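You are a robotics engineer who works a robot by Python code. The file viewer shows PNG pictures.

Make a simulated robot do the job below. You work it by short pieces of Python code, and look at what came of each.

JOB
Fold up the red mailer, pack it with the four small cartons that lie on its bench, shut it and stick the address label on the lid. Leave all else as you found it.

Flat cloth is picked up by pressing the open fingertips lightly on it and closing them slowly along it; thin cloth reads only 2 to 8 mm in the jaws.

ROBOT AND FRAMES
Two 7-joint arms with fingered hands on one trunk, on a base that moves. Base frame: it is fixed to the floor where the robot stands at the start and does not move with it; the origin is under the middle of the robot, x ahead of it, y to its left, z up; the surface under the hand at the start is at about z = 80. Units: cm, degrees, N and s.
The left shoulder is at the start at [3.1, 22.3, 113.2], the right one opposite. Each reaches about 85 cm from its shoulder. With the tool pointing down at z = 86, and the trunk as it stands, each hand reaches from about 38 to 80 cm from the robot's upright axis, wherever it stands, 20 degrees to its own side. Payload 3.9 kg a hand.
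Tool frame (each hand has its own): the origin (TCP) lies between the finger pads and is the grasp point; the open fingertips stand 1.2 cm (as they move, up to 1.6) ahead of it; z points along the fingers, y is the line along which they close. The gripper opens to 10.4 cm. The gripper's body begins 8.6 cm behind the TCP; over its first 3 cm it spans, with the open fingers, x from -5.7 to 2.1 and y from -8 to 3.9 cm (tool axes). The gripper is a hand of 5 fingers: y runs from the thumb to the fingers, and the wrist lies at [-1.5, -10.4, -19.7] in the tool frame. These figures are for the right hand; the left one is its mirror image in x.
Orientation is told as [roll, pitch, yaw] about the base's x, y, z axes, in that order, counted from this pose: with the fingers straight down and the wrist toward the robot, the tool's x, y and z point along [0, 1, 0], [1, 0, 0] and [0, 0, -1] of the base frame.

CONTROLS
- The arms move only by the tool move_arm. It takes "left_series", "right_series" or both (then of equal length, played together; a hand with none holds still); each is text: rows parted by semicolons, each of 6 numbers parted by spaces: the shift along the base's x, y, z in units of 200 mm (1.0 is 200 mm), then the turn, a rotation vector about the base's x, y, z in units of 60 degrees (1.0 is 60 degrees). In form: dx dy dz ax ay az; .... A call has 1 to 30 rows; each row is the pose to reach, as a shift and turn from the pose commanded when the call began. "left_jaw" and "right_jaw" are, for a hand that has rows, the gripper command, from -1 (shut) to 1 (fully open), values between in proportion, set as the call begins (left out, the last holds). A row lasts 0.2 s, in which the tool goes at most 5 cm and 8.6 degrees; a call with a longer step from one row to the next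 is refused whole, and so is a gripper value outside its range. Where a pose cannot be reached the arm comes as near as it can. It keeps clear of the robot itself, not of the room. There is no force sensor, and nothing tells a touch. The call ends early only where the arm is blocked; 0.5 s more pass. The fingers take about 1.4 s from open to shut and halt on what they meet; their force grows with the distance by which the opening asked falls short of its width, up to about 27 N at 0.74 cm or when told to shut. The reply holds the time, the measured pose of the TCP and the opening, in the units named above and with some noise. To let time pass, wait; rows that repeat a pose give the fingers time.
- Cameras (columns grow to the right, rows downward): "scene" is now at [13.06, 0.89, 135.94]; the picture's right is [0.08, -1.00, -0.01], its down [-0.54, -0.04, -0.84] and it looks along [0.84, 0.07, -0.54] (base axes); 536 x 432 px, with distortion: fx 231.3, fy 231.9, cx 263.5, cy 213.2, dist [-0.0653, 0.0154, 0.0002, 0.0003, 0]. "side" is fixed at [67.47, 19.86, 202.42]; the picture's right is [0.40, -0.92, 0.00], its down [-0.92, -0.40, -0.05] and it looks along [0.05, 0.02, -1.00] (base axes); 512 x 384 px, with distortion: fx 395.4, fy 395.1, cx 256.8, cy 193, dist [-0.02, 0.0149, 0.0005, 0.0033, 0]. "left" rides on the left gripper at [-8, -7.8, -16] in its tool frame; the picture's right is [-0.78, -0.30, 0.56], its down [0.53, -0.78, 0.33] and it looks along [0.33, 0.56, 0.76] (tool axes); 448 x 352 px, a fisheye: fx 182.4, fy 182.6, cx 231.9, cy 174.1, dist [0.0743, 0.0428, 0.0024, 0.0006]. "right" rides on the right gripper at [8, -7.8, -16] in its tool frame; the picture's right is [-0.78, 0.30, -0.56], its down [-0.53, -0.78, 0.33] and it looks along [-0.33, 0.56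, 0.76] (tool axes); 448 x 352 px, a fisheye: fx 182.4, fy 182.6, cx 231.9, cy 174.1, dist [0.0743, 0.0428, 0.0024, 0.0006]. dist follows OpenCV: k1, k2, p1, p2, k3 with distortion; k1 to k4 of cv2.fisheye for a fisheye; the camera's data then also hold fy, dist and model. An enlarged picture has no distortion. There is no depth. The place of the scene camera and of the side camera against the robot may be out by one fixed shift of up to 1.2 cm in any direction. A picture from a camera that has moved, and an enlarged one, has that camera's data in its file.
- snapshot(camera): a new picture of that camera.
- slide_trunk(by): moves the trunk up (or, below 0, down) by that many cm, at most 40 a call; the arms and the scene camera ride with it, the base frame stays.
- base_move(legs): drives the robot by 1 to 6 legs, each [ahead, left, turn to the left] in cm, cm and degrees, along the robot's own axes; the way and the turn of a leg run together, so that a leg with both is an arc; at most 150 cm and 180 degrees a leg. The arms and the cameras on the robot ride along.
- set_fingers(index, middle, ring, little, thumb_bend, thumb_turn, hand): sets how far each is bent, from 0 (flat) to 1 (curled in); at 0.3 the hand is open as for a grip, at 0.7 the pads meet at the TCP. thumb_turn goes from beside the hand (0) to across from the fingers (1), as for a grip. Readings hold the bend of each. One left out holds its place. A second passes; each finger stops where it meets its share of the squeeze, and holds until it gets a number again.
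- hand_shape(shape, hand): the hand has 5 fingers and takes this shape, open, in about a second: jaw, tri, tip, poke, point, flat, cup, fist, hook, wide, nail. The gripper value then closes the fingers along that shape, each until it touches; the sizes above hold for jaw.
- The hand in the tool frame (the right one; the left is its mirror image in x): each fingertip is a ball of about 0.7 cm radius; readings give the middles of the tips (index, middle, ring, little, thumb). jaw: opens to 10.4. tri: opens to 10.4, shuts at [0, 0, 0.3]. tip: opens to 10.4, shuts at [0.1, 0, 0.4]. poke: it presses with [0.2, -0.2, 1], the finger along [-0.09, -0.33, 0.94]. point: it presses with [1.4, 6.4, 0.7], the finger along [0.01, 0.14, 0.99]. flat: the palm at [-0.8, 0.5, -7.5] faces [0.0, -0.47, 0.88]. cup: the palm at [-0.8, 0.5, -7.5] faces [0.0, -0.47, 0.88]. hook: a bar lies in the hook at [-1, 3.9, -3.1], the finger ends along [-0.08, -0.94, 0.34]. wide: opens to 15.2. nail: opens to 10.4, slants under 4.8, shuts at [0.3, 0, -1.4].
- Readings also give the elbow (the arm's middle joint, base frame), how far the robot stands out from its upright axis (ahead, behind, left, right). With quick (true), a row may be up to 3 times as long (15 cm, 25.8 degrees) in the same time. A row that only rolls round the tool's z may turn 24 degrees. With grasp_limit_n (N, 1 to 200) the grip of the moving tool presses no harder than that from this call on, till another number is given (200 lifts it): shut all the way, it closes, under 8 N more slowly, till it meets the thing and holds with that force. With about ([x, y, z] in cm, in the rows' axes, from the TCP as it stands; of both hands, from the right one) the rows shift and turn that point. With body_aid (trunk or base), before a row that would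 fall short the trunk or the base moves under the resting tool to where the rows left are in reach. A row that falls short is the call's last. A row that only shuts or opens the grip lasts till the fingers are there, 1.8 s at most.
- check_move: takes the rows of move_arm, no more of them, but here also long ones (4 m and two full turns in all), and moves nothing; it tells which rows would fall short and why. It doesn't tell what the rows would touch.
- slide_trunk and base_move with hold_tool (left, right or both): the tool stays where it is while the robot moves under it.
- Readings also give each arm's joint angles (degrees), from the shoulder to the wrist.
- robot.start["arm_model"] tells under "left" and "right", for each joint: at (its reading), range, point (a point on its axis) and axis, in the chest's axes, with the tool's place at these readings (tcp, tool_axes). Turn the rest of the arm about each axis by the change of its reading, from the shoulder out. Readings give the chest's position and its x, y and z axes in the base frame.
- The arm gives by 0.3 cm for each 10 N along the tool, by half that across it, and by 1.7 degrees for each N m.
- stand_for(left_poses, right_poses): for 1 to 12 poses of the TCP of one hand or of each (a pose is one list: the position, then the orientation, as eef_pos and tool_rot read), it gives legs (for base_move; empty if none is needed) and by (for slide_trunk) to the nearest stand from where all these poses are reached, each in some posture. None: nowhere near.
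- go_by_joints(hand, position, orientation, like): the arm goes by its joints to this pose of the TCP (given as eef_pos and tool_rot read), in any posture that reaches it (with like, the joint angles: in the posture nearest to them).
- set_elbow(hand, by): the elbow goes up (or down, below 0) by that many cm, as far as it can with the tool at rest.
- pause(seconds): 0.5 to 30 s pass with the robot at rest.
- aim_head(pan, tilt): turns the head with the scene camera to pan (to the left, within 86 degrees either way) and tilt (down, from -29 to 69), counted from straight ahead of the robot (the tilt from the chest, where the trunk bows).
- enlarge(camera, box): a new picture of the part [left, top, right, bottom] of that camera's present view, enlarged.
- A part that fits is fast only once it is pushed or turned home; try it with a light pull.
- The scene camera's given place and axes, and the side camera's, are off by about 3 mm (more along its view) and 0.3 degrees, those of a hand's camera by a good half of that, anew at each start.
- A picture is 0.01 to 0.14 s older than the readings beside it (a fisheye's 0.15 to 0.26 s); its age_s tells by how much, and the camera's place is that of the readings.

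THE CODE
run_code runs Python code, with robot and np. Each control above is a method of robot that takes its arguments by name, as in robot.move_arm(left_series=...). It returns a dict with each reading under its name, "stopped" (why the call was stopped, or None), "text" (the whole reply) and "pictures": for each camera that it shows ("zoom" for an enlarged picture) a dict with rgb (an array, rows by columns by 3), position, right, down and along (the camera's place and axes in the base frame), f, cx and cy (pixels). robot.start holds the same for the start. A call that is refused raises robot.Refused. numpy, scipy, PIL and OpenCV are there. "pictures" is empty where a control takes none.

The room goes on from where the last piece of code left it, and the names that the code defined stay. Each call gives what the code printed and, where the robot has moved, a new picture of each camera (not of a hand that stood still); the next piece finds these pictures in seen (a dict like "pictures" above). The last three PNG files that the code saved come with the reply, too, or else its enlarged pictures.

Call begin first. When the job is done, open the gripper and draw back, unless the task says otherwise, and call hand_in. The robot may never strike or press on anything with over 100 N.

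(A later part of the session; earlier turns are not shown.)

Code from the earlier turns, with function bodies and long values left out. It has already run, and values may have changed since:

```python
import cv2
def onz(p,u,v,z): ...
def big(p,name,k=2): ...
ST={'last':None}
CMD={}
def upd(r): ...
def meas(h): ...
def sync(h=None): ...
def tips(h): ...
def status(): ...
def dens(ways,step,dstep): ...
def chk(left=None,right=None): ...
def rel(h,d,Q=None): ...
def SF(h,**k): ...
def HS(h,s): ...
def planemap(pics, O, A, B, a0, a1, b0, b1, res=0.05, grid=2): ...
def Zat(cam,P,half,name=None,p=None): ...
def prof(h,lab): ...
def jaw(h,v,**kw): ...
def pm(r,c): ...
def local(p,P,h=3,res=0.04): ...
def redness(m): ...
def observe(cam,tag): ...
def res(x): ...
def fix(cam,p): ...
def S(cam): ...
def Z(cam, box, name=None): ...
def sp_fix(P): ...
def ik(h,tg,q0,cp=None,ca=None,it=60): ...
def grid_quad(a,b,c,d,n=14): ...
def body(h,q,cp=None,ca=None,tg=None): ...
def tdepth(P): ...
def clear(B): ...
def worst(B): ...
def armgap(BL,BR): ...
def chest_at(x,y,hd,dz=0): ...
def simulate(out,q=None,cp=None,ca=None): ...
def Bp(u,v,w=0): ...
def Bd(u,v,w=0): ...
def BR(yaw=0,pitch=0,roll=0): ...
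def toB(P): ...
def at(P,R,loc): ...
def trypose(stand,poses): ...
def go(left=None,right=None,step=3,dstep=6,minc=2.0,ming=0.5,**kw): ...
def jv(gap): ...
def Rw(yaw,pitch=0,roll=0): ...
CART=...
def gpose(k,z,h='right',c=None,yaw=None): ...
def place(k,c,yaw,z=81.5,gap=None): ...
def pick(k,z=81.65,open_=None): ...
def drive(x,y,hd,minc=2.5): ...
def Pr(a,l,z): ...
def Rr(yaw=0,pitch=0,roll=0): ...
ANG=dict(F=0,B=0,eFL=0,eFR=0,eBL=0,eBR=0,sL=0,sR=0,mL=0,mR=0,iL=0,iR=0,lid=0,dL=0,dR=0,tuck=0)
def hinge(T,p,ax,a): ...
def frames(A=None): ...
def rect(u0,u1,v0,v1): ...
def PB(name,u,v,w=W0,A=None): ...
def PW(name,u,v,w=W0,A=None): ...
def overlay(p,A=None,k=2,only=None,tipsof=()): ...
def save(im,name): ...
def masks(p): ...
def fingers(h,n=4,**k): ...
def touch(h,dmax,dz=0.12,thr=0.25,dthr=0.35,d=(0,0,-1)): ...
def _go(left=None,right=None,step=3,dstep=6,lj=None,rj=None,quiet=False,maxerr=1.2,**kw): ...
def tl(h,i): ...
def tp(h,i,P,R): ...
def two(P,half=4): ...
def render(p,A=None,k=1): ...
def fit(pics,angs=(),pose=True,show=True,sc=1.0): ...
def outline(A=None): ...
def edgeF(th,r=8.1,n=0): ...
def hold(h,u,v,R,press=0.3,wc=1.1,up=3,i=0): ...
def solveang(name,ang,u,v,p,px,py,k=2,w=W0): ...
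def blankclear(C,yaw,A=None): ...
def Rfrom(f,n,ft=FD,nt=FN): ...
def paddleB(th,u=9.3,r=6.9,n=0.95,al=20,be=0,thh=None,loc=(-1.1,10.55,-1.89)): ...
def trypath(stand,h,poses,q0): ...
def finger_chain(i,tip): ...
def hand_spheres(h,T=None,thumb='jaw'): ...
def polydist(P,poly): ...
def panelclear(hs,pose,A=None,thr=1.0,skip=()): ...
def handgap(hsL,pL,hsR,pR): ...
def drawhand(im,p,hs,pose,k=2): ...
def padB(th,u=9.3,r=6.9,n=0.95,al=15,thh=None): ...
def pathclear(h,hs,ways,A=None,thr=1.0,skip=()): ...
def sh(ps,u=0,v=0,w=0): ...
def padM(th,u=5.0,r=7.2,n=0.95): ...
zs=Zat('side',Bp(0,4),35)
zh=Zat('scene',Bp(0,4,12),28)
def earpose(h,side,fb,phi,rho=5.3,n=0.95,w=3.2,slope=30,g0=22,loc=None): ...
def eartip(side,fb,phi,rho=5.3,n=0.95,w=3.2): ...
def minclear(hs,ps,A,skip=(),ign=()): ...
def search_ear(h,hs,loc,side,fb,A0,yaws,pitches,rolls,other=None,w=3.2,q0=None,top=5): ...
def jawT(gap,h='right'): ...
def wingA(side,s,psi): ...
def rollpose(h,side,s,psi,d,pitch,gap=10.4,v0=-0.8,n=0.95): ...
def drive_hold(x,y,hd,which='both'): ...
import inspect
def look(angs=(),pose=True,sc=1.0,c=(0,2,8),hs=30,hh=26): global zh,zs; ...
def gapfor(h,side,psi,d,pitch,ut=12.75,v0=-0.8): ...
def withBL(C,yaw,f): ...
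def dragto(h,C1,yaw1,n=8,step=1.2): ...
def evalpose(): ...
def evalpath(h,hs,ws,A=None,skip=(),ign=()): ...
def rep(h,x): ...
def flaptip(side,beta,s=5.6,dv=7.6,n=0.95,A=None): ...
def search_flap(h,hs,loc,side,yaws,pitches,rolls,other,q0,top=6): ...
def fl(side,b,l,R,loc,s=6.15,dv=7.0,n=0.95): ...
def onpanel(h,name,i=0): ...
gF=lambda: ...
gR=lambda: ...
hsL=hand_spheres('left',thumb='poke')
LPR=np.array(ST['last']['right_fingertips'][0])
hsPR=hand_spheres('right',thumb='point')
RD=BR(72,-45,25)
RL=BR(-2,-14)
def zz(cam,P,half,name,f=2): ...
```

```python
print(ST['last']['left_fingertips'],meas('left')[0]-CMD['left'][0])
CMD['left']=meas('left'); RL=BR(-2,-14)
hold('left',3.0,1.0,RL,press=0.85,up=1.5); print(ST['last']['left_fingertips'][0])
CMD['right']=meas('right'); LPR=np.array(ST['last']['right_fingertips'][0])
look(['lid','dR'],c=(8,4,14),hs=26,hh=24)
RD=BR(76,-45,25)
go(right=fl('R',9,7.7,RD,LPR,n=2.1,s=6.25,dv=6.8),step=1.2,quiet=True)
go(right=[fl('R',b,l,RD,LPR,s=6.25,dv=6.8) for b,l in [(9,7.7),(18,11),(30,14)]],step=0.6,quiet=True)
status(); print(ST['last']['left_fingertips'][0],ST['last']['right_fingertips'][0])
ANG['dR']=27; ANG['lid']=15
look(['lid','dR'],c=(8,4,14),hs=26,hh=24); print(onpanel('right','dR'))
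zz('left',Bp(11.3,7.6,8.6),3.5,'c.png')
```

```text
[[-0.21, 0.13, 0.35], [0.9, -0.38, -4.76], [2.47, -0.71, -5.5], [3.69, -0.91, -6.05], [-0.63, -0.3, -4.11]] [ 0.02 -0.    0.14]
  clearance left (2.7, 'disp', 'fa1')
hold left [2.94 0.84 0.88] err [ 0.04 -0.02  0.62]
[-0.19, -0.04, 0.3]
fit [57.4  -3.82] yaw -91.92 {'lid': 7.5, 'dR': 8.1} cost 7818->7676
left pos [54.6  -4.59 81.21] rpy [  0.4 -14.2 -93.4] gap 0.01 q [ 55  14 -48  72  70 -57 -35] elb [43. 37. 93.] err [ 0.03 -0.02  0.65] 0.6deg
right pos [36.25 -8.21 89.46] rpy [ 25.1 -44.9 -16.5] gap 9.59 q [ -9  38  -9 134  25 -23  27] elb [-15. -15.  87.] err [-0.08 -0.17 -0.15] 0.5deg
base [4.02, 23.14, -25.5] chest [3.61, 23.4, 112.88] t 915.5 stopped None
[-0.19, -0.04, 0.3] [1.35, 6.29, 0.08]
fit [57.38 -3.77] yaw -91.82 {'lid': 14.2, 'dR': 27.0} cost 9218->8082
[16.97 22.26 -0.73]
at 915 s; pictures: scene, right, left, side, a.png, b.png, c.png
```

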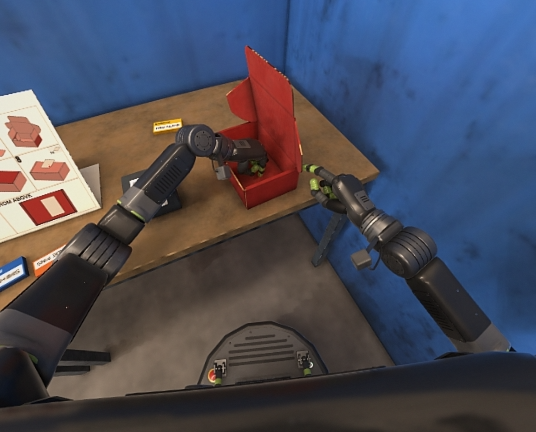

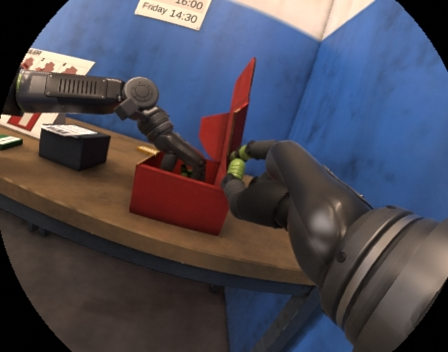

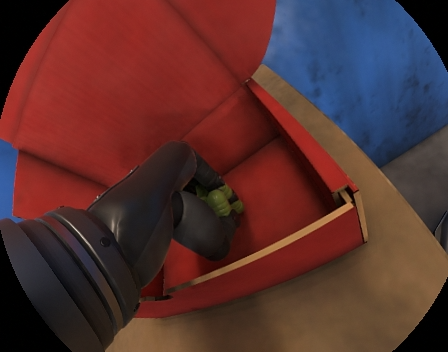

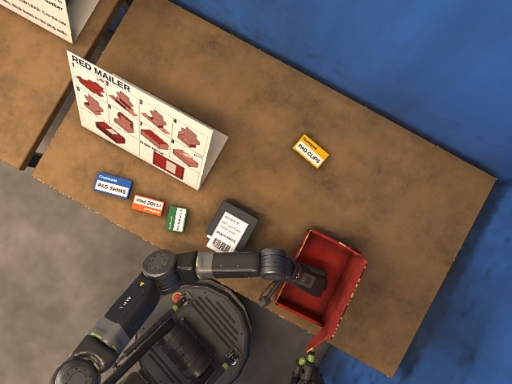

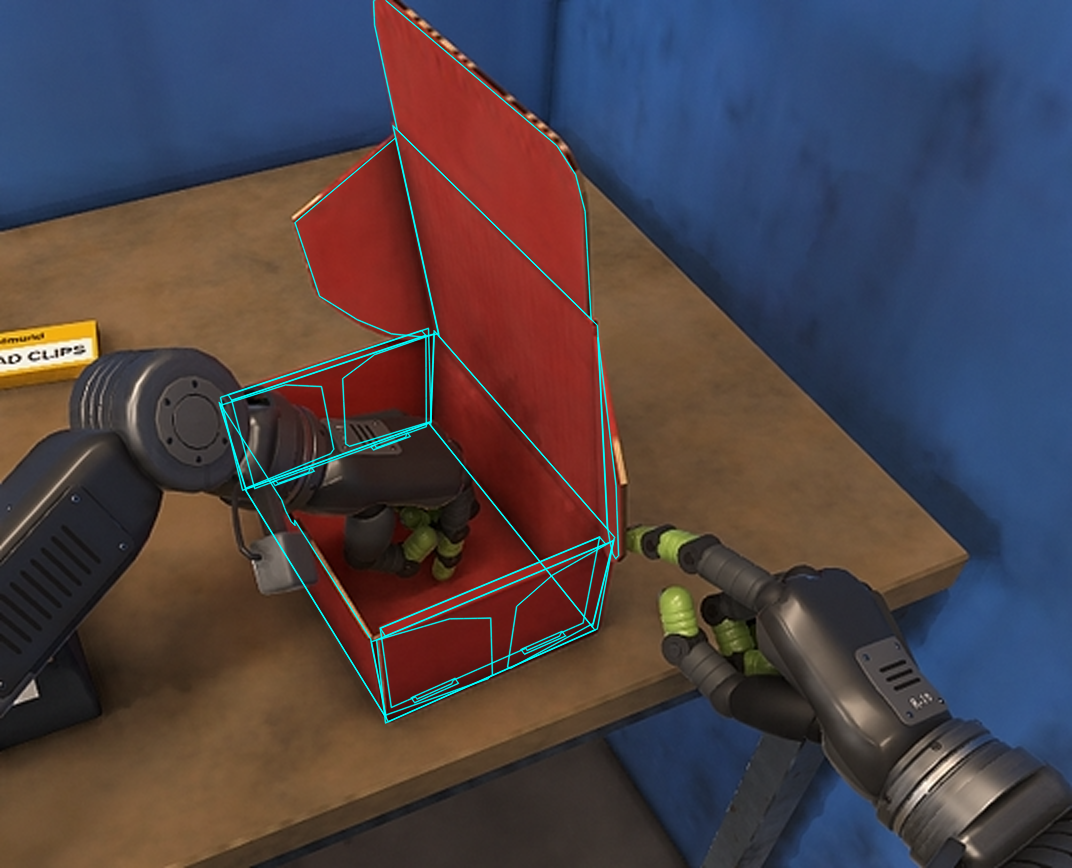

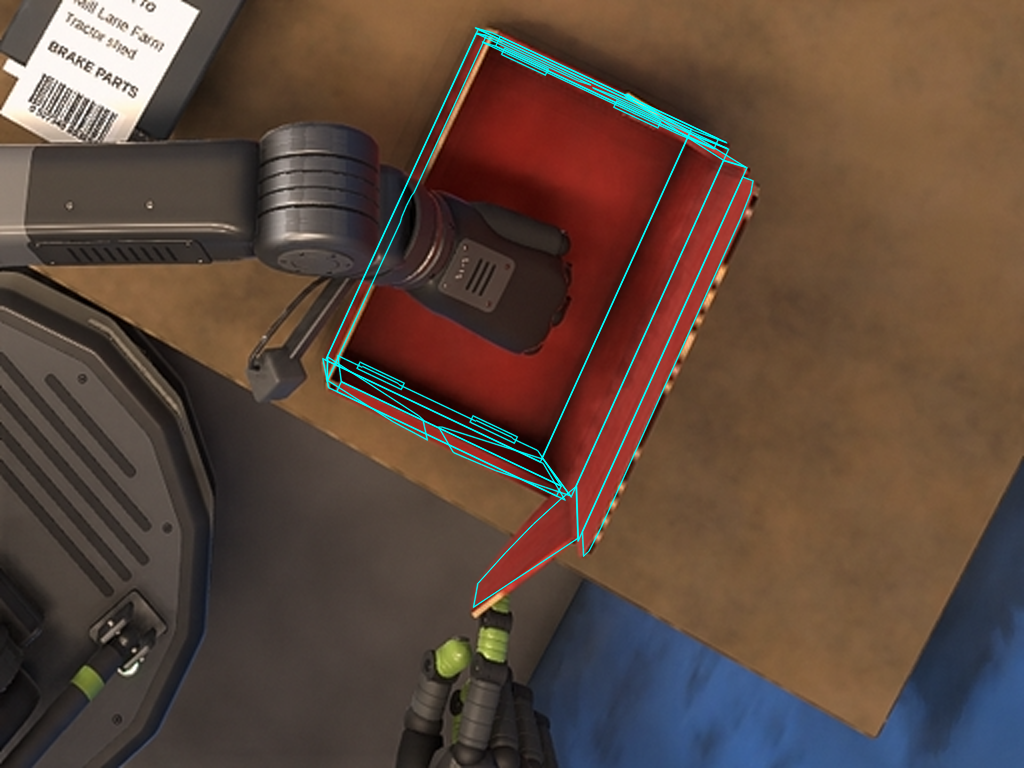

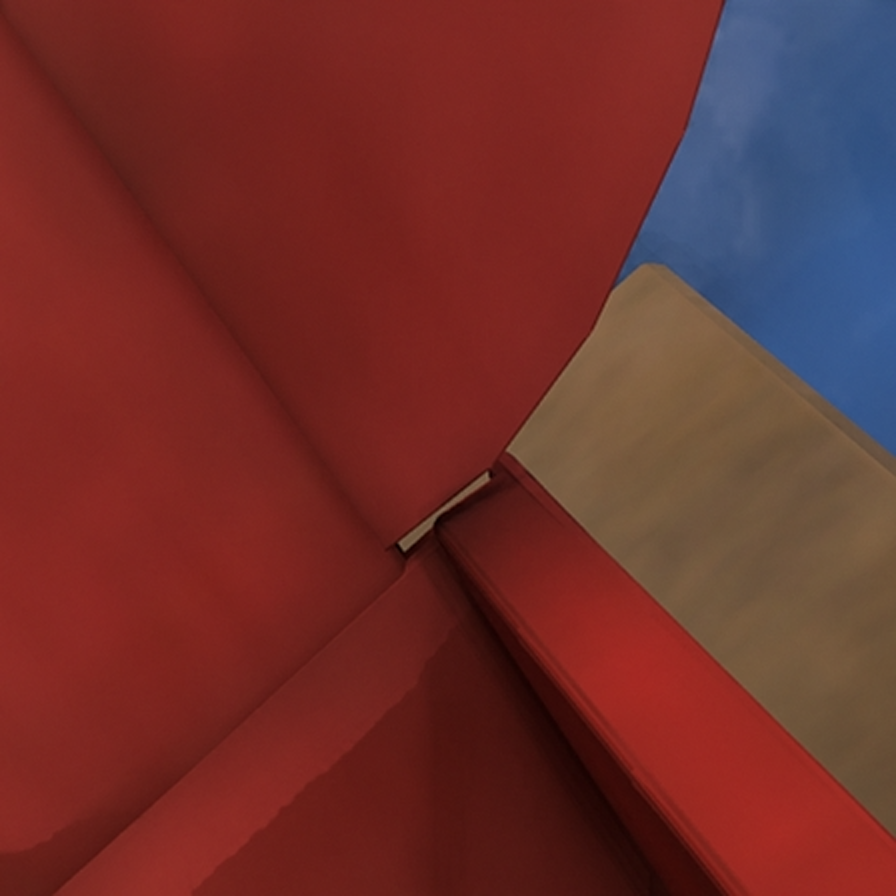

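```python
go(right=[fl('R',b,l,RD,LPR,s=6.15,dv=6.7) for b,l in [(42,14),(55,12.5),(67,10.5)]],step=0.6,quiet=True)
status(); print(ST['last']['left_fingertips'][0],ST['last']['right_fingertips'][0])
ANG['dR']=63; ANG['lid']=13
look(['lid','dR'],c=(8,4,14),hs=26,hh=24); print(onpanel('right','dR'))
```

```text
left pos [54.6  -4.45 81.29] rpy [  0.4 -14.1 -93.4] gap 0.01 q [ 55  14 -48  72  70 -57 -35] elb [43. 37. 93.] err [0.03 0.12 0.73] 0.6deg
right pos [38.9  -5.5  89.44] rpy [ 24.9 -45.1 -16.3] gap 0.00 q [ -3  30 -15 132  20 -28  26] elb [-11. -12.  84.] err [-0.11  0.03  0.09] 0.5deg
base [4.02, 23.15, -25.5] chest [3.6, 23.44, 112.88] t 917.6 stopped None
[-0.19, -0.04, 0.3] [1.32, 6.33, 0.02]
fit [57.5  -3.79] yaw -92.37 {'lid': 11.7, 'dR': 67.3} cost 10548->8429
[16.65 22.59 -1.18]
at 918 s; pictures: scene, right, side, a.png, b.png
```

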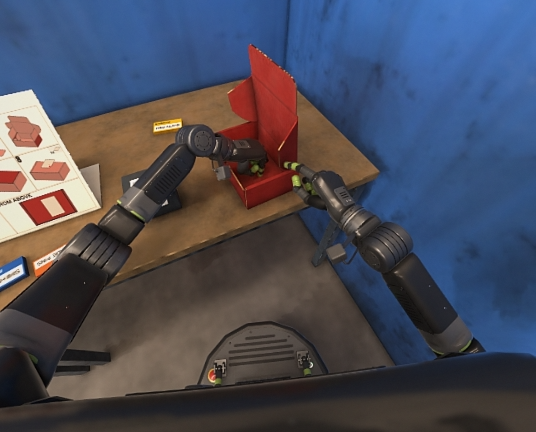

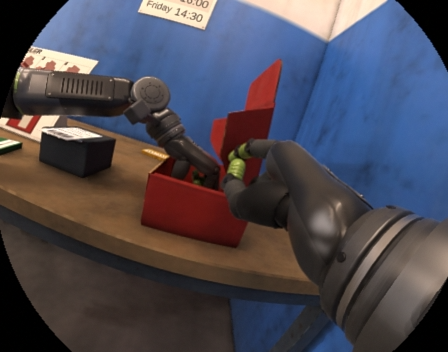

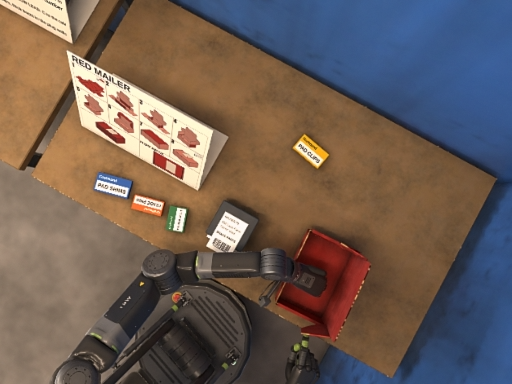

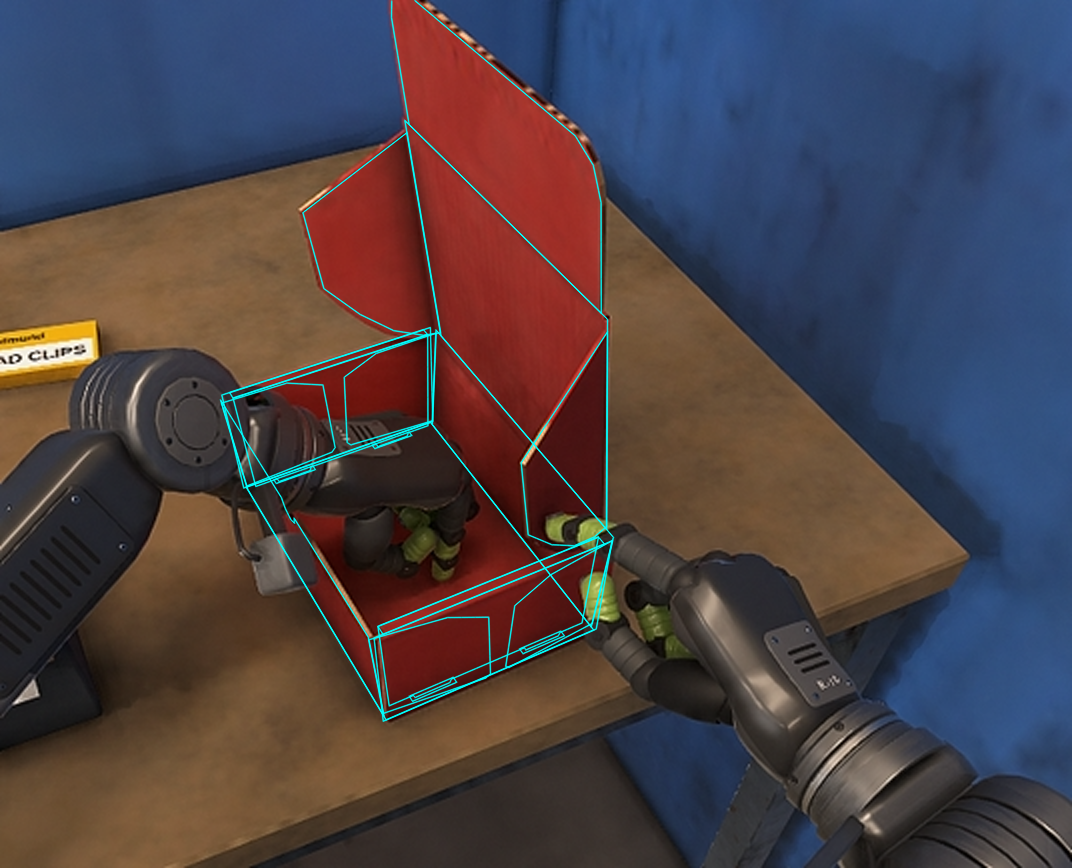

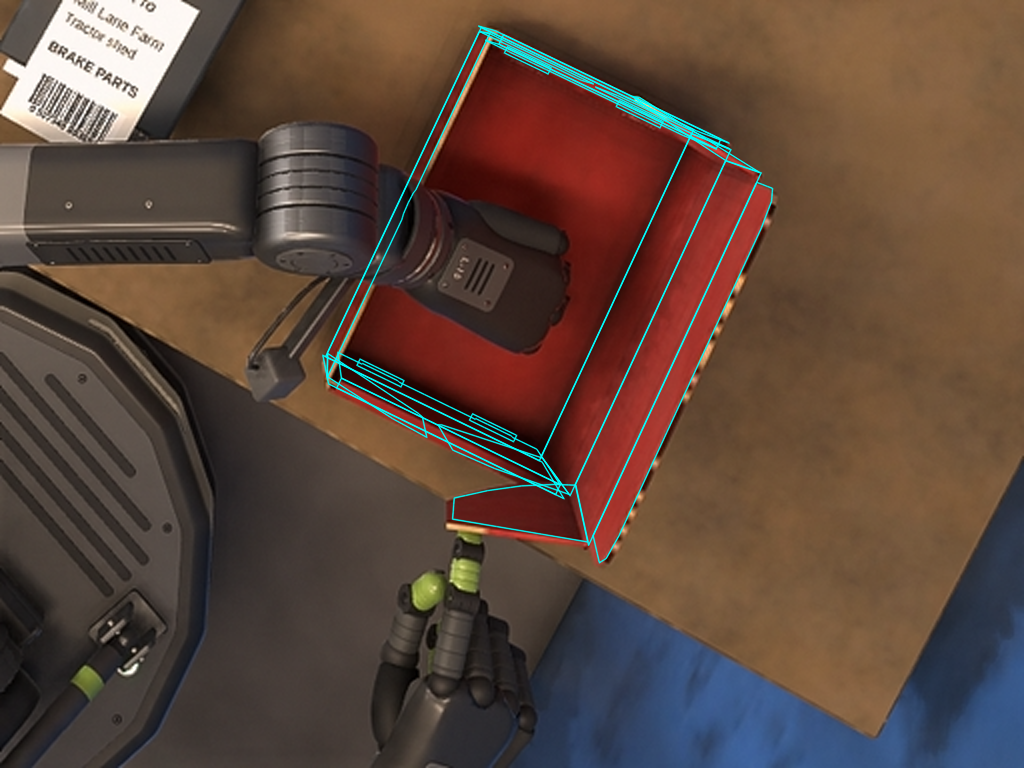

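```python
PATHF=[(78,8.5),(90,5),(105,0.5),(121,-4)]
print([handgap(hsL,meas('left'),hsPR,fl('R',b,l,RD,LPR,s=5.9,dv=6.9)) for b,l in PATHF][-1],panelclear(hsL,meas('left'),{'dR':125,'lid':2},thr=2.5,skip=('indextip','index2')))
go(right=[fl('R',b,l,RD,LPR,s=5.9,dv=6.9) for b,l in PATHF],step=0.7,quiet=True)
upd(robot.pause(seconds=0.5))
S('scene'); z=Zat('scene',Bp(8,4,14),20); ANG['dR']=121; ANG['lid']=0; save(overlay(z),'c.png')
go(right=[fl('R',b,l,RD,LPR,s=5.9,dv=6.9) for b,l in [(105,-1),(90,0),(75,0),(56,0)]],step=1.0,quiet=True)
ANG['dR']=82; ANG['lid']=3
look(['lid','dR'],c=(8,4,14),hs=26,hh=24); status()
```

```text
(5.6, 'palm', 'indextip') {'base': (1.8, 'thumb2'), 'F': (1.7, 'thumb0'), 'TABLE': (2.1, 'thumb2')}
fit [57.25 -2.89] yaw -91.61 {'lid': 4.1, 'dR': 83.7} cost 15395->8280
left pos [54.43 -4.59 81.14] rpy [  0.3 -14.1 -93.5] gap 0.01 q [ 55  13 -48  72  70 -57 -35] elb [43. 37. 93.] err [-0.14 -0.02  0.58] 0.4deg
right pos [38.23 -7.38 90.4 ] rpy [ 24.8 -45.2 -16. ] gap 9.59 q [ -4  35 -12 133  24 -27  27] elb [-12. -14.  85.] err [ 0.01  0.14 -0.09] 0.3deg
base [4.02, 23.15, -25.5] chest [3.47, 23.41, 112.94] t 922.8 stopped None
at 923 s; pictures: scene, right, side, c.png, a.png, b.png
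```

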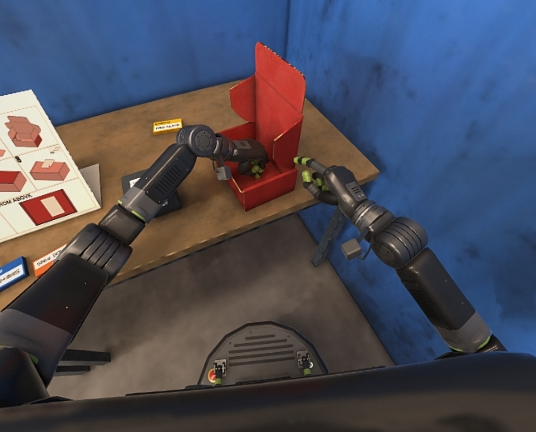

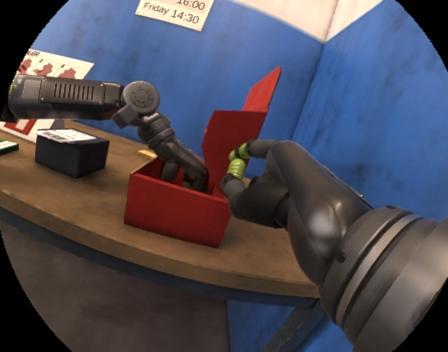

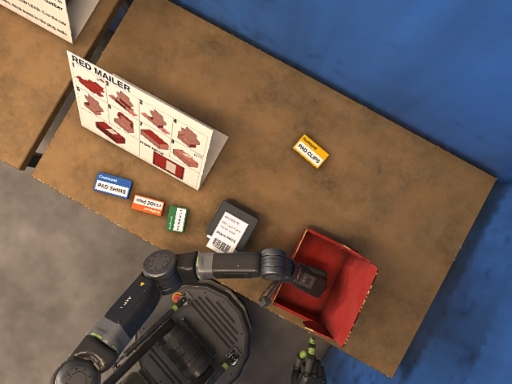

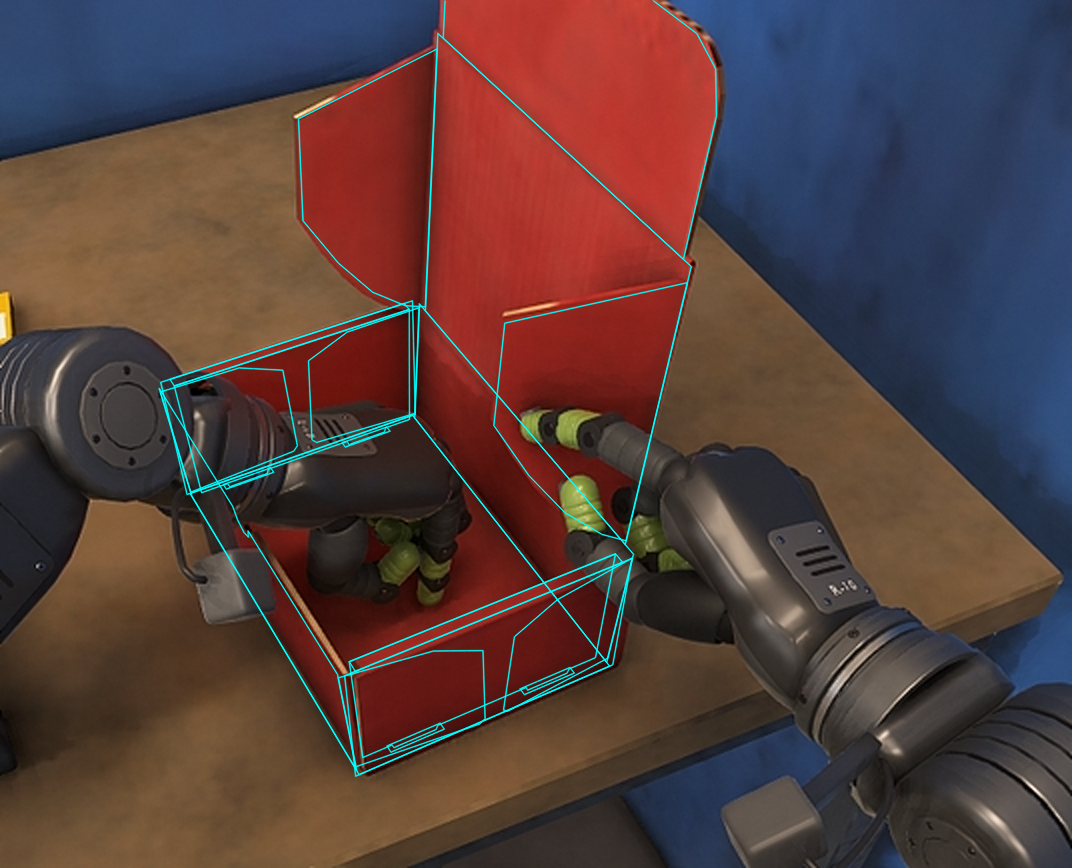

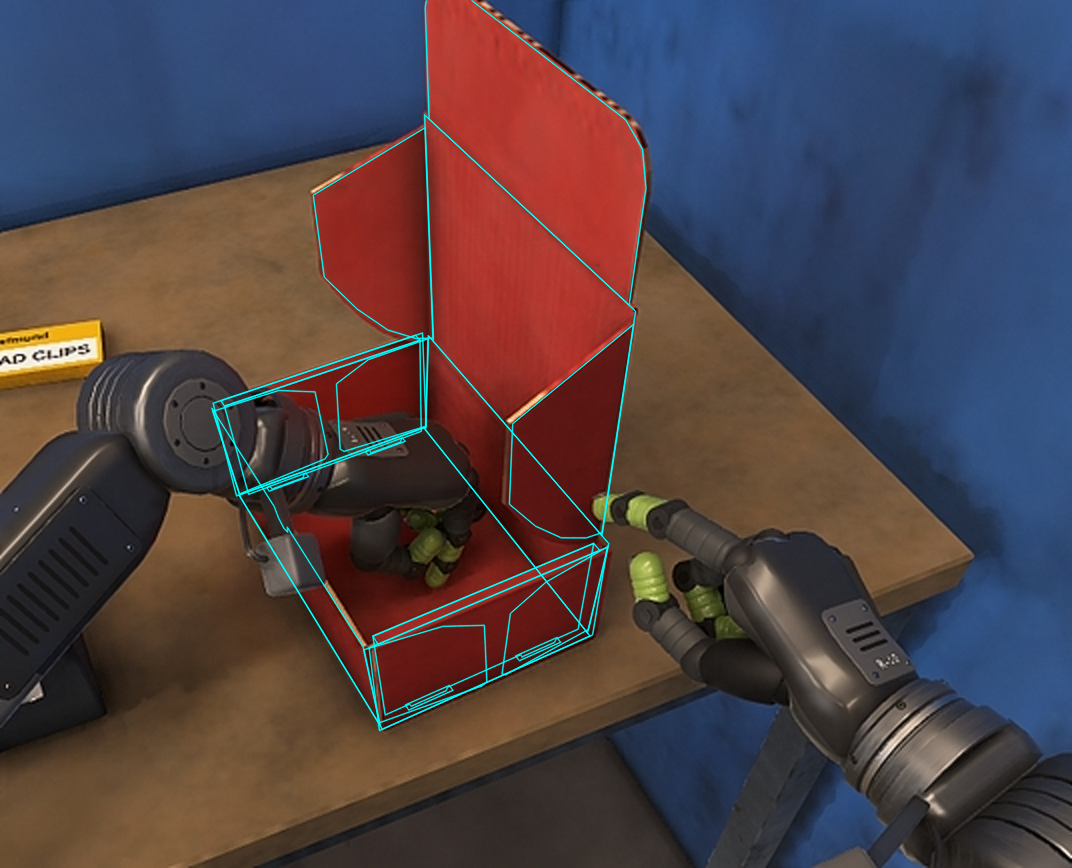

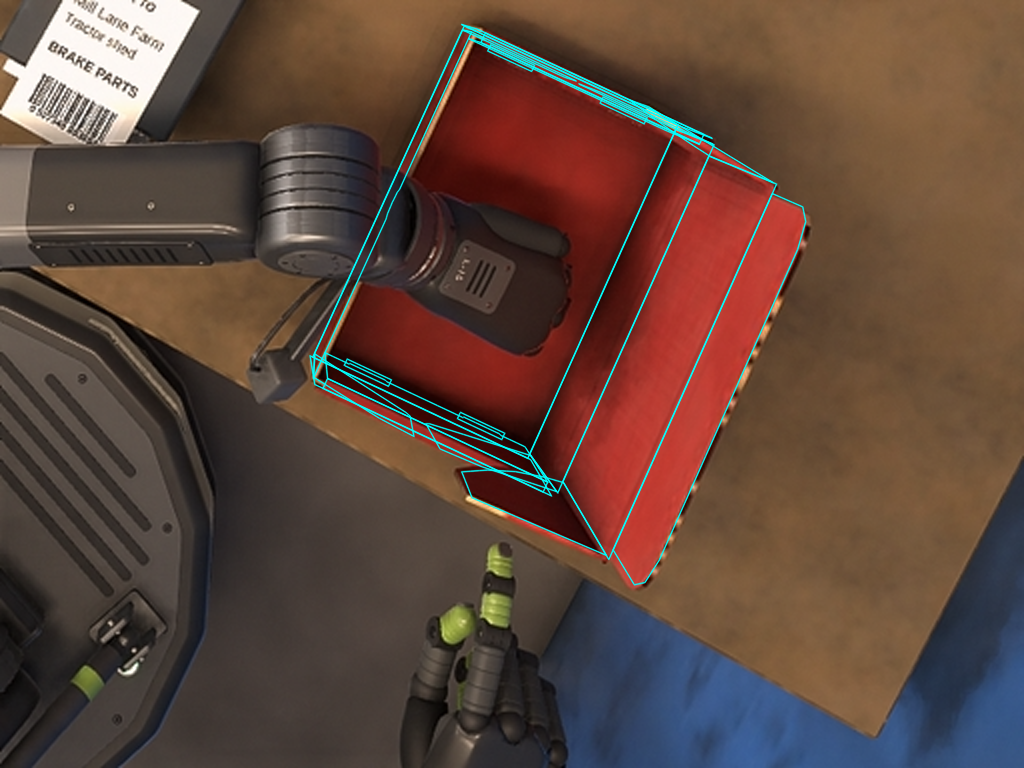

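```python
print(ST['last']['left_fingertips'][0])
go(left=[rel('left',(0,0,1.5)),(CMD['left'][0]+Bd(-1,-0.5,9),BR(-2,-12)),(CMD['left'][0]+Bd(-2,-6,17),BR(5,-12))],step=2,quiet=True)
go(right=at(Bp(24,2,13),BR(76,-55,15),LPR),quiet=True)
HS('left','flat'); HS('left','jaw'); sync(); status(); print(ST['last']['left_fingertips'])
print(CART)
look(['lid'],c=(0,2,12))
zc=Zat('side',np.array([57,52,81.]),18); save(big(zc['rgb'],2) if False else cv2.resize(zc['rgb'],None,fx=2,fy=2,interpolation=cv2.INTER_CUBIC),'c.png')
```

```text
[-0.37, -0.94, -0.25]
left pos [56.52  1.33 97.38] rpy [  0.1 -11.7 -86.4] gap 9.80 q [ 67  22 -42  88  70 -74 -14] elb [47. 40. 99.] err [0. 0. 0.] 0.0deg
right pos [29.55 -4.49 87.52] rpy [ 14.4 -55.2 -15.1] gap 9.59 q [-33  24  -6 139   7  -5  16] elb [-23.  -3.  87.] err [0. 0. 0.] 0.0deg
base [4.02, 23.15, -25.5] chest [3.59, 23.42, 113.09] t 929.3 stopped None
[[-0.59, 5.94, 0.2], [1.08, 6.16, 0.39], [2.7, 6.3, -0.03], [4.46, 6.1, -2.19], [-0.91, -5.31, 0.37]]
{'shims': {'c': [58, 64], 'yaw': 10, 'w': 5.7, 'l': 11.0, 'h': 1.35}, 'seals': {'c': [56, 41.5], 'yaw': 15, 'w': 7.4, 'l': 5.45, 'h': 1.7}, 'pins': {'c': [56.5, 51.5], 'yaw': 10, 'w': 4.4, 'l': 9.4, 'h': 1.5}, 'clips': {'c': [91.57, 11.92], 'yaw': -17, 'w': 5.5, 'l': 9.9, 'h': 1.45}}
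fit [57.22 -2.89] yaw -91.69 {'lid': 4.2} cost 4206->4066
at 929 s; pictures: scene, right, left, side, a.png, b.png, c.png
```

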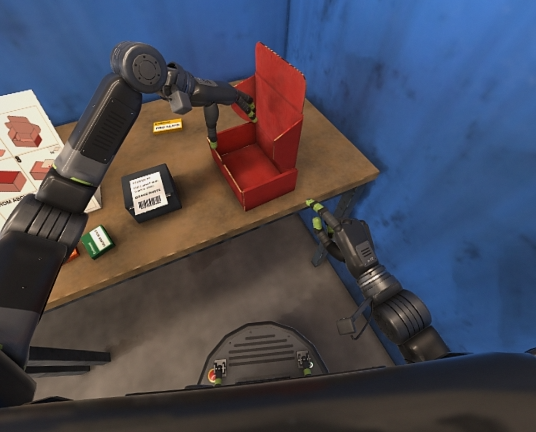

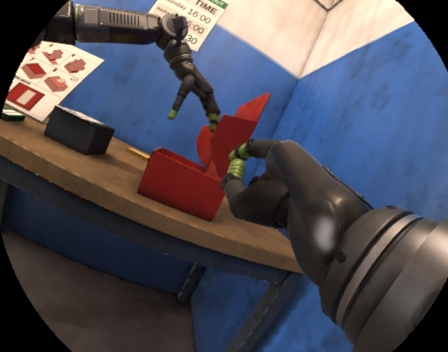

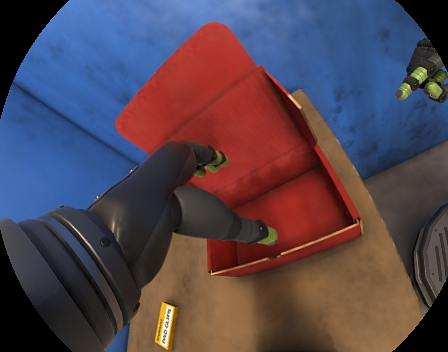

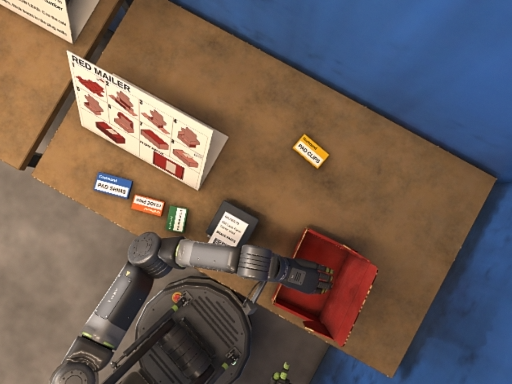

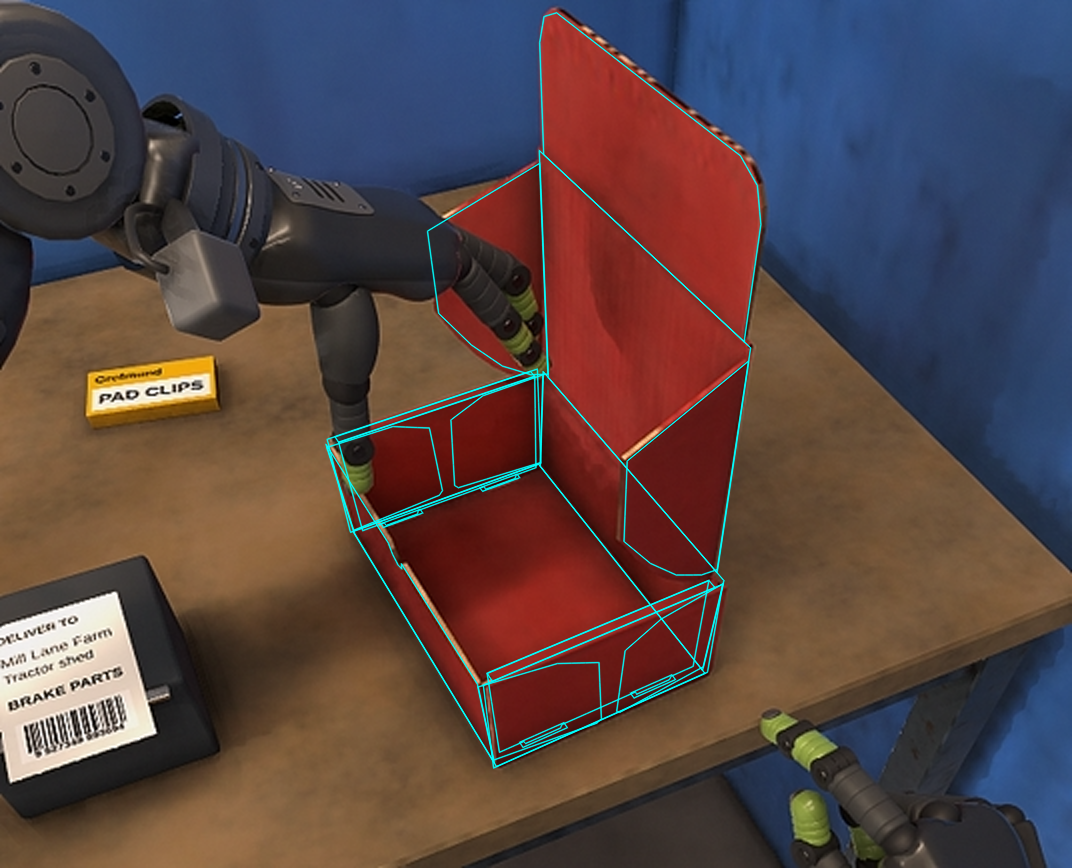

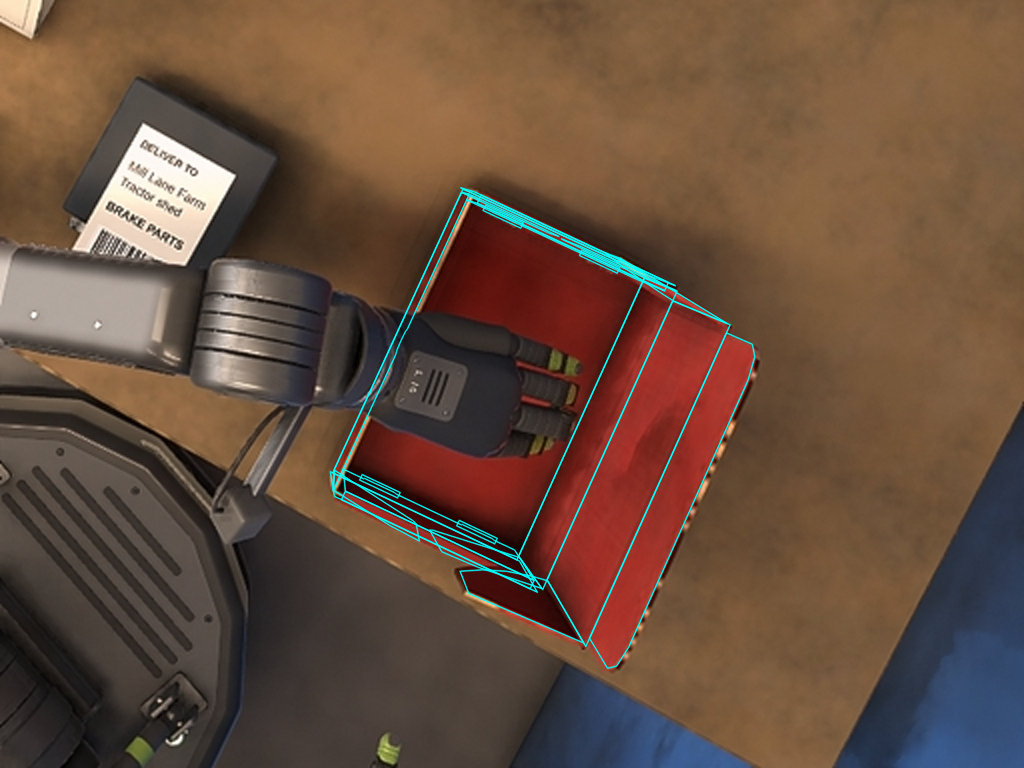

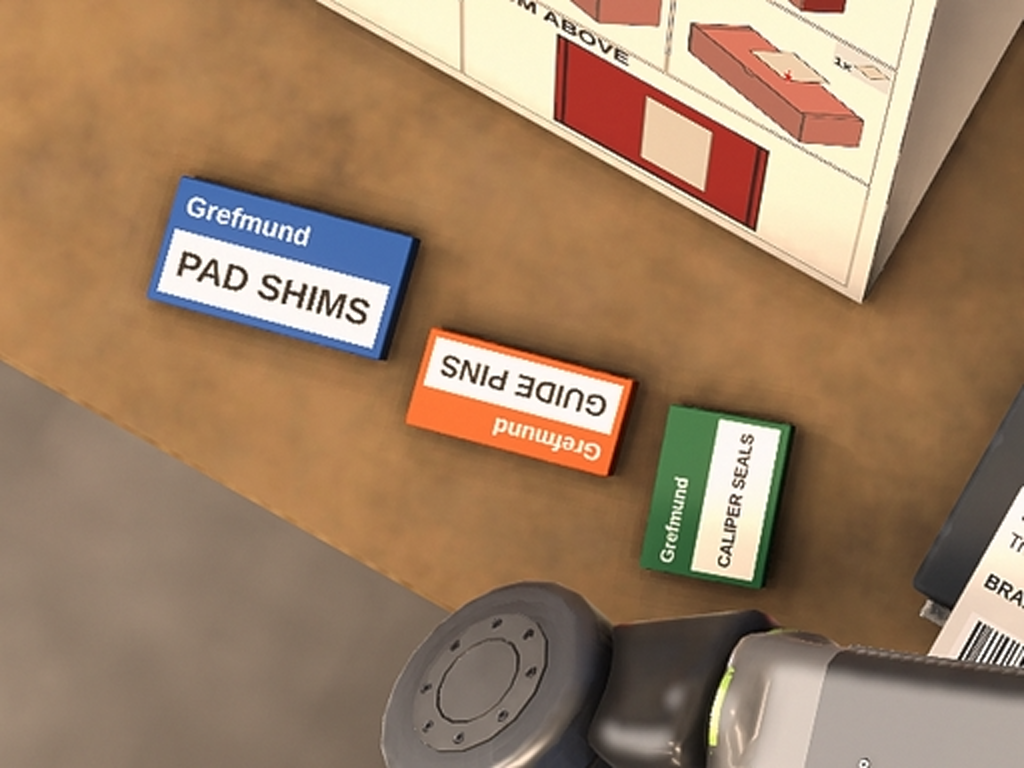

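```python
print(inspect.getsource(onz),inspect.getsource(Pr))
cs={'shims':[(180,177),(414,238),(381,358),(148,296)],'pins':[(432,328),(633,381),(609,475),(406,422)],'seals':[(671,406),(792,425),(763,586),(641,566)]}
for k,c in cs.items():
    P=np.array([onz(zc,((x+0.5)/2-0.5,(y+0.5)/2-0.5),80+CART[k]['h']) for x,y in c])
    d=(P[0]-P[3]+P[1]-P[2])/2; e=(P[1]-P[0]+P[2]-P[3])/2
    print(k,P.mean(0),np.degrees(np.arctan2(d[1],d[0])),np.degrees(np.arctan2(e[0],-e[1])),np.linalg.norm(d),np.linalg.norm(e))
    CART[k]['c']=list(P.mean(0)[:2]); CART[k]['yaw']=float((np.degrees(np.arctan2(d[1],d[0]))+np.degrees(np.arctan2(e[0],-e[1])))/2)
def boxpose(u,v,w,pitch=0): return at(Bp(u,v,w),BR(0,pitch),[0.3,0,0])
for g,u,v,w in [(8.0,-2.9,0.2,1.9),(7.4,-2.9,0.2,1.9),(9.0,6,0.2,1.95),(9.0,6,0.5,1.95)]:
    print(g,u,v,panelclear(hand_spheres('left',jawT(g,'left')),boxpose(u,v,w),thr=1.5))
for st in [(6,24,-10),(8,26,-15),(10,26,-10),(16,24,-20),(18,26,-25)]:
    print(st)
    for nm,ps in [(k,gpose(k,81.6,'left')) for k in CART]+[('box',boxpose(-2.9,0.2,1.9)),('boxup',boxpose(-2.9,0.2,14))]:
        cp,ca=chest_at(*st,-0.5); q,e=ik('left',ps,[50,25,-30,100,40,-90,10],cp,ca,it=150); print('   ',nm,'e%.1f'%e,np.round(q).astype(int),worst(body('left',q,cp,ca)))
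```

```text
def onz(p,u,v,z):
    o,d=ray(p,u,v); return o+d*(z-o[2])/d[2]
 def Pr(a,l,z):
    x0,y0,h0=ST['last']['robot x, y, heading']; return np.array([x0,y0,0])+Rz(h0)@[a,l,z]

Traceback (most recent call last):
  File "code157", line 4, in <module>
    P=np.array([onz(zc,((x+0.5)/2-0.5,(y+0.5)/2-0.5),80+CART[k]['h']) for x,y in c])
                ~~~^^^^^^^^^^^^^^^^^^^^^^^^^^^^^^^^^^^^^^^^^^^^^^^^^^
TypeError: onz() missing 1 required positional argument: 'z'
at 929 s; pictures: none, as the robot has not moved
```

```python
for k,c in cs.items():
    P=np.array([onz(zc,(x+0.5)/2-0.5,(y+0.5)/2-0.5,80+CART[k]['h']) for x,y in c])
    d=(P[0]-P[3]+P[1]-P[2])/2; e=(P[1]-P[0]+P[2]-P[3])/2
    print(k,P.mean(0),np.degrees(np.arctan2(d[1],d[0])),np.degrees(np.arctan2(e[0],-e[1])),np.linalg.norm(d),np.linalg.norm(e))
    CART[k]['c']=list(P.mean(0)[:2]); CART[k]['yaw']=float((np.degrees(np.arctan2(d[1],d[0]))+np.degrees(np.arctan2(e[0],-e[1])))/2)
def boxpose(u,v,w,pitch=0): return at(Bp(u,v,w),BR(0,pitch),[0.3,0,0])
for g,u,v,w in [(8.0,-2.9,0.2,1.9),(7.4,-2.9,0.2,1.9),(9.0,6,0.2,1.95),(9.0,6,0.5,1.95)]:
    print(g,u,v,panelclear(hand_spheres('left',jawT(g,'left')),boxpose(u,v,w),thr=1.5))
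for st in [(6,24,-10),(8,26,-15),(10,26,-10),(16,24,-20),(18,26,-25)]:
    print(st)
    for nm,ps in [(k,gpose(k,81.6,'left')) for k in CART]+[('box',boxpose(-2.9,0.2,1.9)),('boxup',boxpose(-2.9,0.2,14))]:
        cp,ca=chest_at(*st,-0.5); q,e=ik('left',ps,[50,25,-30,100,40,-90,10],cp,ca,it=150); print('   ',nm,'e%.1f'%e,np.round(q).astype(int),worst(body('left',q,cp,ca)))
```

```text
shims [57.74 63.9  81.35] 9.148477433377034 8.598994166813608 5.625914833124659 11.059626734412777
pins [56.49 51.34 81.5 ] 9.18407545131675 8.675233171934044 4.39517285474776 9.511080320645378
seals [56.14 41.38 81.7 ] 13.461435117794398 14.236728934387303 7.345819697579063 5.572016666938443
8.0 -2.9 0.2 {'base': (0.5, 'middletip'), 'B': (1.0, 'middle1'), 'TABLE': (0.8, 'middletip')}
7.4 -2.9 0.2 {'base': (0.5, 'middletip'), 'B': (1.1, 'middle1'), 'TABLE': (0.8, 'middletip')}
9.0 6 0.2 {'base': (0.5, 'middletip'), 'B': (0.7, 'middle2'), 'TABLE': (0.8, 'middletip')}
9.0 6 0.5 {'base': (0.5, 'middletip'), 'B': (0.4, 'middle2'), 'TABLE': (0.8, 'middletip')}
(6, 24, -10)
    shims e0.0 [  2  55  10 108  40 -73  28] (6.8, 'table', 'h2')
    seals e0.0 [  26   32  -24  120   11 -101   52] (6.8, 'table', 'h2')
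    pins e0.0 [ 14  46  -8 119  26 -87  42] (6.8, 'table', 'h2')
    clips e10.7 [ 80 -13 -65   2  48 -30  16] (5.1, 'disp', 'wrist')
    box e0.0 [ 75 -21 -42  20  63 -65 -55] (7.1, 'table', 'h2')
    boxup e0.0 [ 82 -19 -40  31  62 -77 -44] (16.5, 'disp', 'elbow')
(8, 26, -15)
    shims e0.0 [-13  52  24 117  39 -75  31] (6.8, 'table', 'h2')
    seals e0.0 [  20   35  -21  127    9 -105   57] (6.8, 'table', 'h2')
    pins e0.0 [  3  48  -1 127  25 -89  48] (6.8, 'table', 'h2')
    clips e8.1 [ 81 -10 -57   2  41 -33  18] (6.6, 'table', 'h2')
    box e0.0 [ 68 -13 -45  40  58 -68 -42] (7.1, 'table', 'h2')
    boxup e0.0 [ 77 -13 -41  45  59 -79 -34] (12.2, 'disp', 'elbow')
(10, 26, -10)
    shims e0.0 [ -7  54  15 118  38 -75  33] (6.8, 'table', 'h2')
    seals e0.0 [  23   31  -27  127    8 -106   56] (6.8, 'table', 'h2')
    pins e0.0 [  9  46  -8 128  23 -91  47] (6.8, 'table', 'h2')
    clips e8.2 [ 81 -15 -59   2  41 -33  19] (6.5, 'table', 'h2')
    box e0.0 [ 68 -19 -47  37  58 -67 -43] (7.1, 'table', 'h2')
    boxup e0.0 [ 78 -18 -43  44  60 -79 -34] (12.6, 'disp', 'elbow')
(16, 24, -20)
    shims e0.0 [-36  36  50 129  43 -75  21] (6.8, 'table', 'h2')
    seals e0.7 [   2   48  -16  144   12 -106   71] (6.5, 'table', 'h2')
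    pins e0.0 [-30  44  26 144  25 -85  49] (6.8, 'table', 'h2')
    clips e0.0 [ 77  -2 -33  17  20 -52  18] (6.8, 'table', 'h2')
    box e0.0 [ 54   1 -48  77  51 -76 -21] (-1.0, 'disp', 'elbow')
    boxup e0.0 [ 65  -1 -43  81  55 -88 -14] (3.4, 'disp', 'elbow')
(18, 26, -25)
    shims e0.0 [-44  27  57 135  43 -74  21] (6.8, 'table', 'h2')
    seals e3.1 [  20   64  -42  144   24 -107   97] (5.5, 'table', 'h2')
    pins e2.6 [-31  32  33 144  28 -88  39] (5.6, 'table', 'h2')
    clips e0.0 [ 66   7 -32  42  16 -64  26] (4.9, 'disp', 'elbow')
    box e0.0 [ 52   4 -47  82  48 -76 -15] (-1.9, 'disp', 'elbow')
    boxup e0.0 [ 63   1 -42  86  53 -89  -9] (2.6, 'disp', 'elbow')
at 929 s; pictures: none, as the robot has not moved
```

```python
ws=[(Pr(24,-24,78),Rr(5,-55,5)),(Pr(17,-31,64),Rr(0,-35,0))]
print(simulate(dens({'right':ws},2.5,6)), chk(right=ws))
go(right=ws,quiet=True)
go(left=(np.array([58,16,99.]),Rw(-60,-8)),quiet=True)
status()
drive(6,22,-14)
print(worst(body('right',ST['last']['right_joint angles'])))
look(['lid'],c=(0,2,12))
```

```text
({'left': array([ 67.2,  22. , -42.3,  87.6,  70.5, -74.3, -14. ]), 'right': array([-57.54,  12.26,   9.07, 107.89,   5.17,  24.96,  10.48])}, {'right': (20.1, 'table', 'h2')}, {'right': 0}, (31.5, 'cam', 'h2')) every row is in reach
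right fingertips at the last pose, as now bent (base frame): [[11.3, -13.2, 67.7], [2.1, -11.4, 68.3], [0.9, -12.5, 68.6], [0.2, -13.5, 68.9], [7.7, -11.0, 68.0]]
left pos [58.09 16.23 99.29] rpy [  0.1  -8.2 -60.3] gap 9.70 q [ 61  43 -36 111  64 -81  14] elb [ 45.  52. 100.] err [0.09 0.23 0.29] 0.4deg
right pos [  6.13 -12.13  64.22] rpy [  0.2 -34.9 -25.7] gap 9.59 q [-58  12   9 108   6  25  10] elb [-30.   7.  96.] err [0.11 0.02 0.22] 0.2deg
base [4.02, 23.15, -25.5] chest [3.65, 23.52, 112.79] t 934.7 stopped None
drive end [(14.3, 'table', 'elbow'), (23.5, 'wall', 'h2')]
left pos [60.6  26.21 99.22] rpy [  0.1  -8.2 -48.8] gap 9.70 q [ 61  43 -36 111  64 -81  14] elb [ 41.  59. 100.] err [0. 0. 0.] 0.0deg
right pos [ 15.07 -12.06  64.17] rpy [  0.2 -34.9 -14.1] gap 9.59 q [-58  12   9 108   6  25  10] elb [-24.  -1.  96.] err [0. 0. 0.] 0.0deg
base [6.36, 21.86, -13.7] chest [5.59, 22.28, 112.93] t 936.1 stopped None
(23.7, 'wall', 'h2')
fit [57.28 -2.96] yaw -91.94 {'lid': 4.4} cost 3641->3373
at 938 s; pictures: scene, right, left, side, a.png, b.png
```

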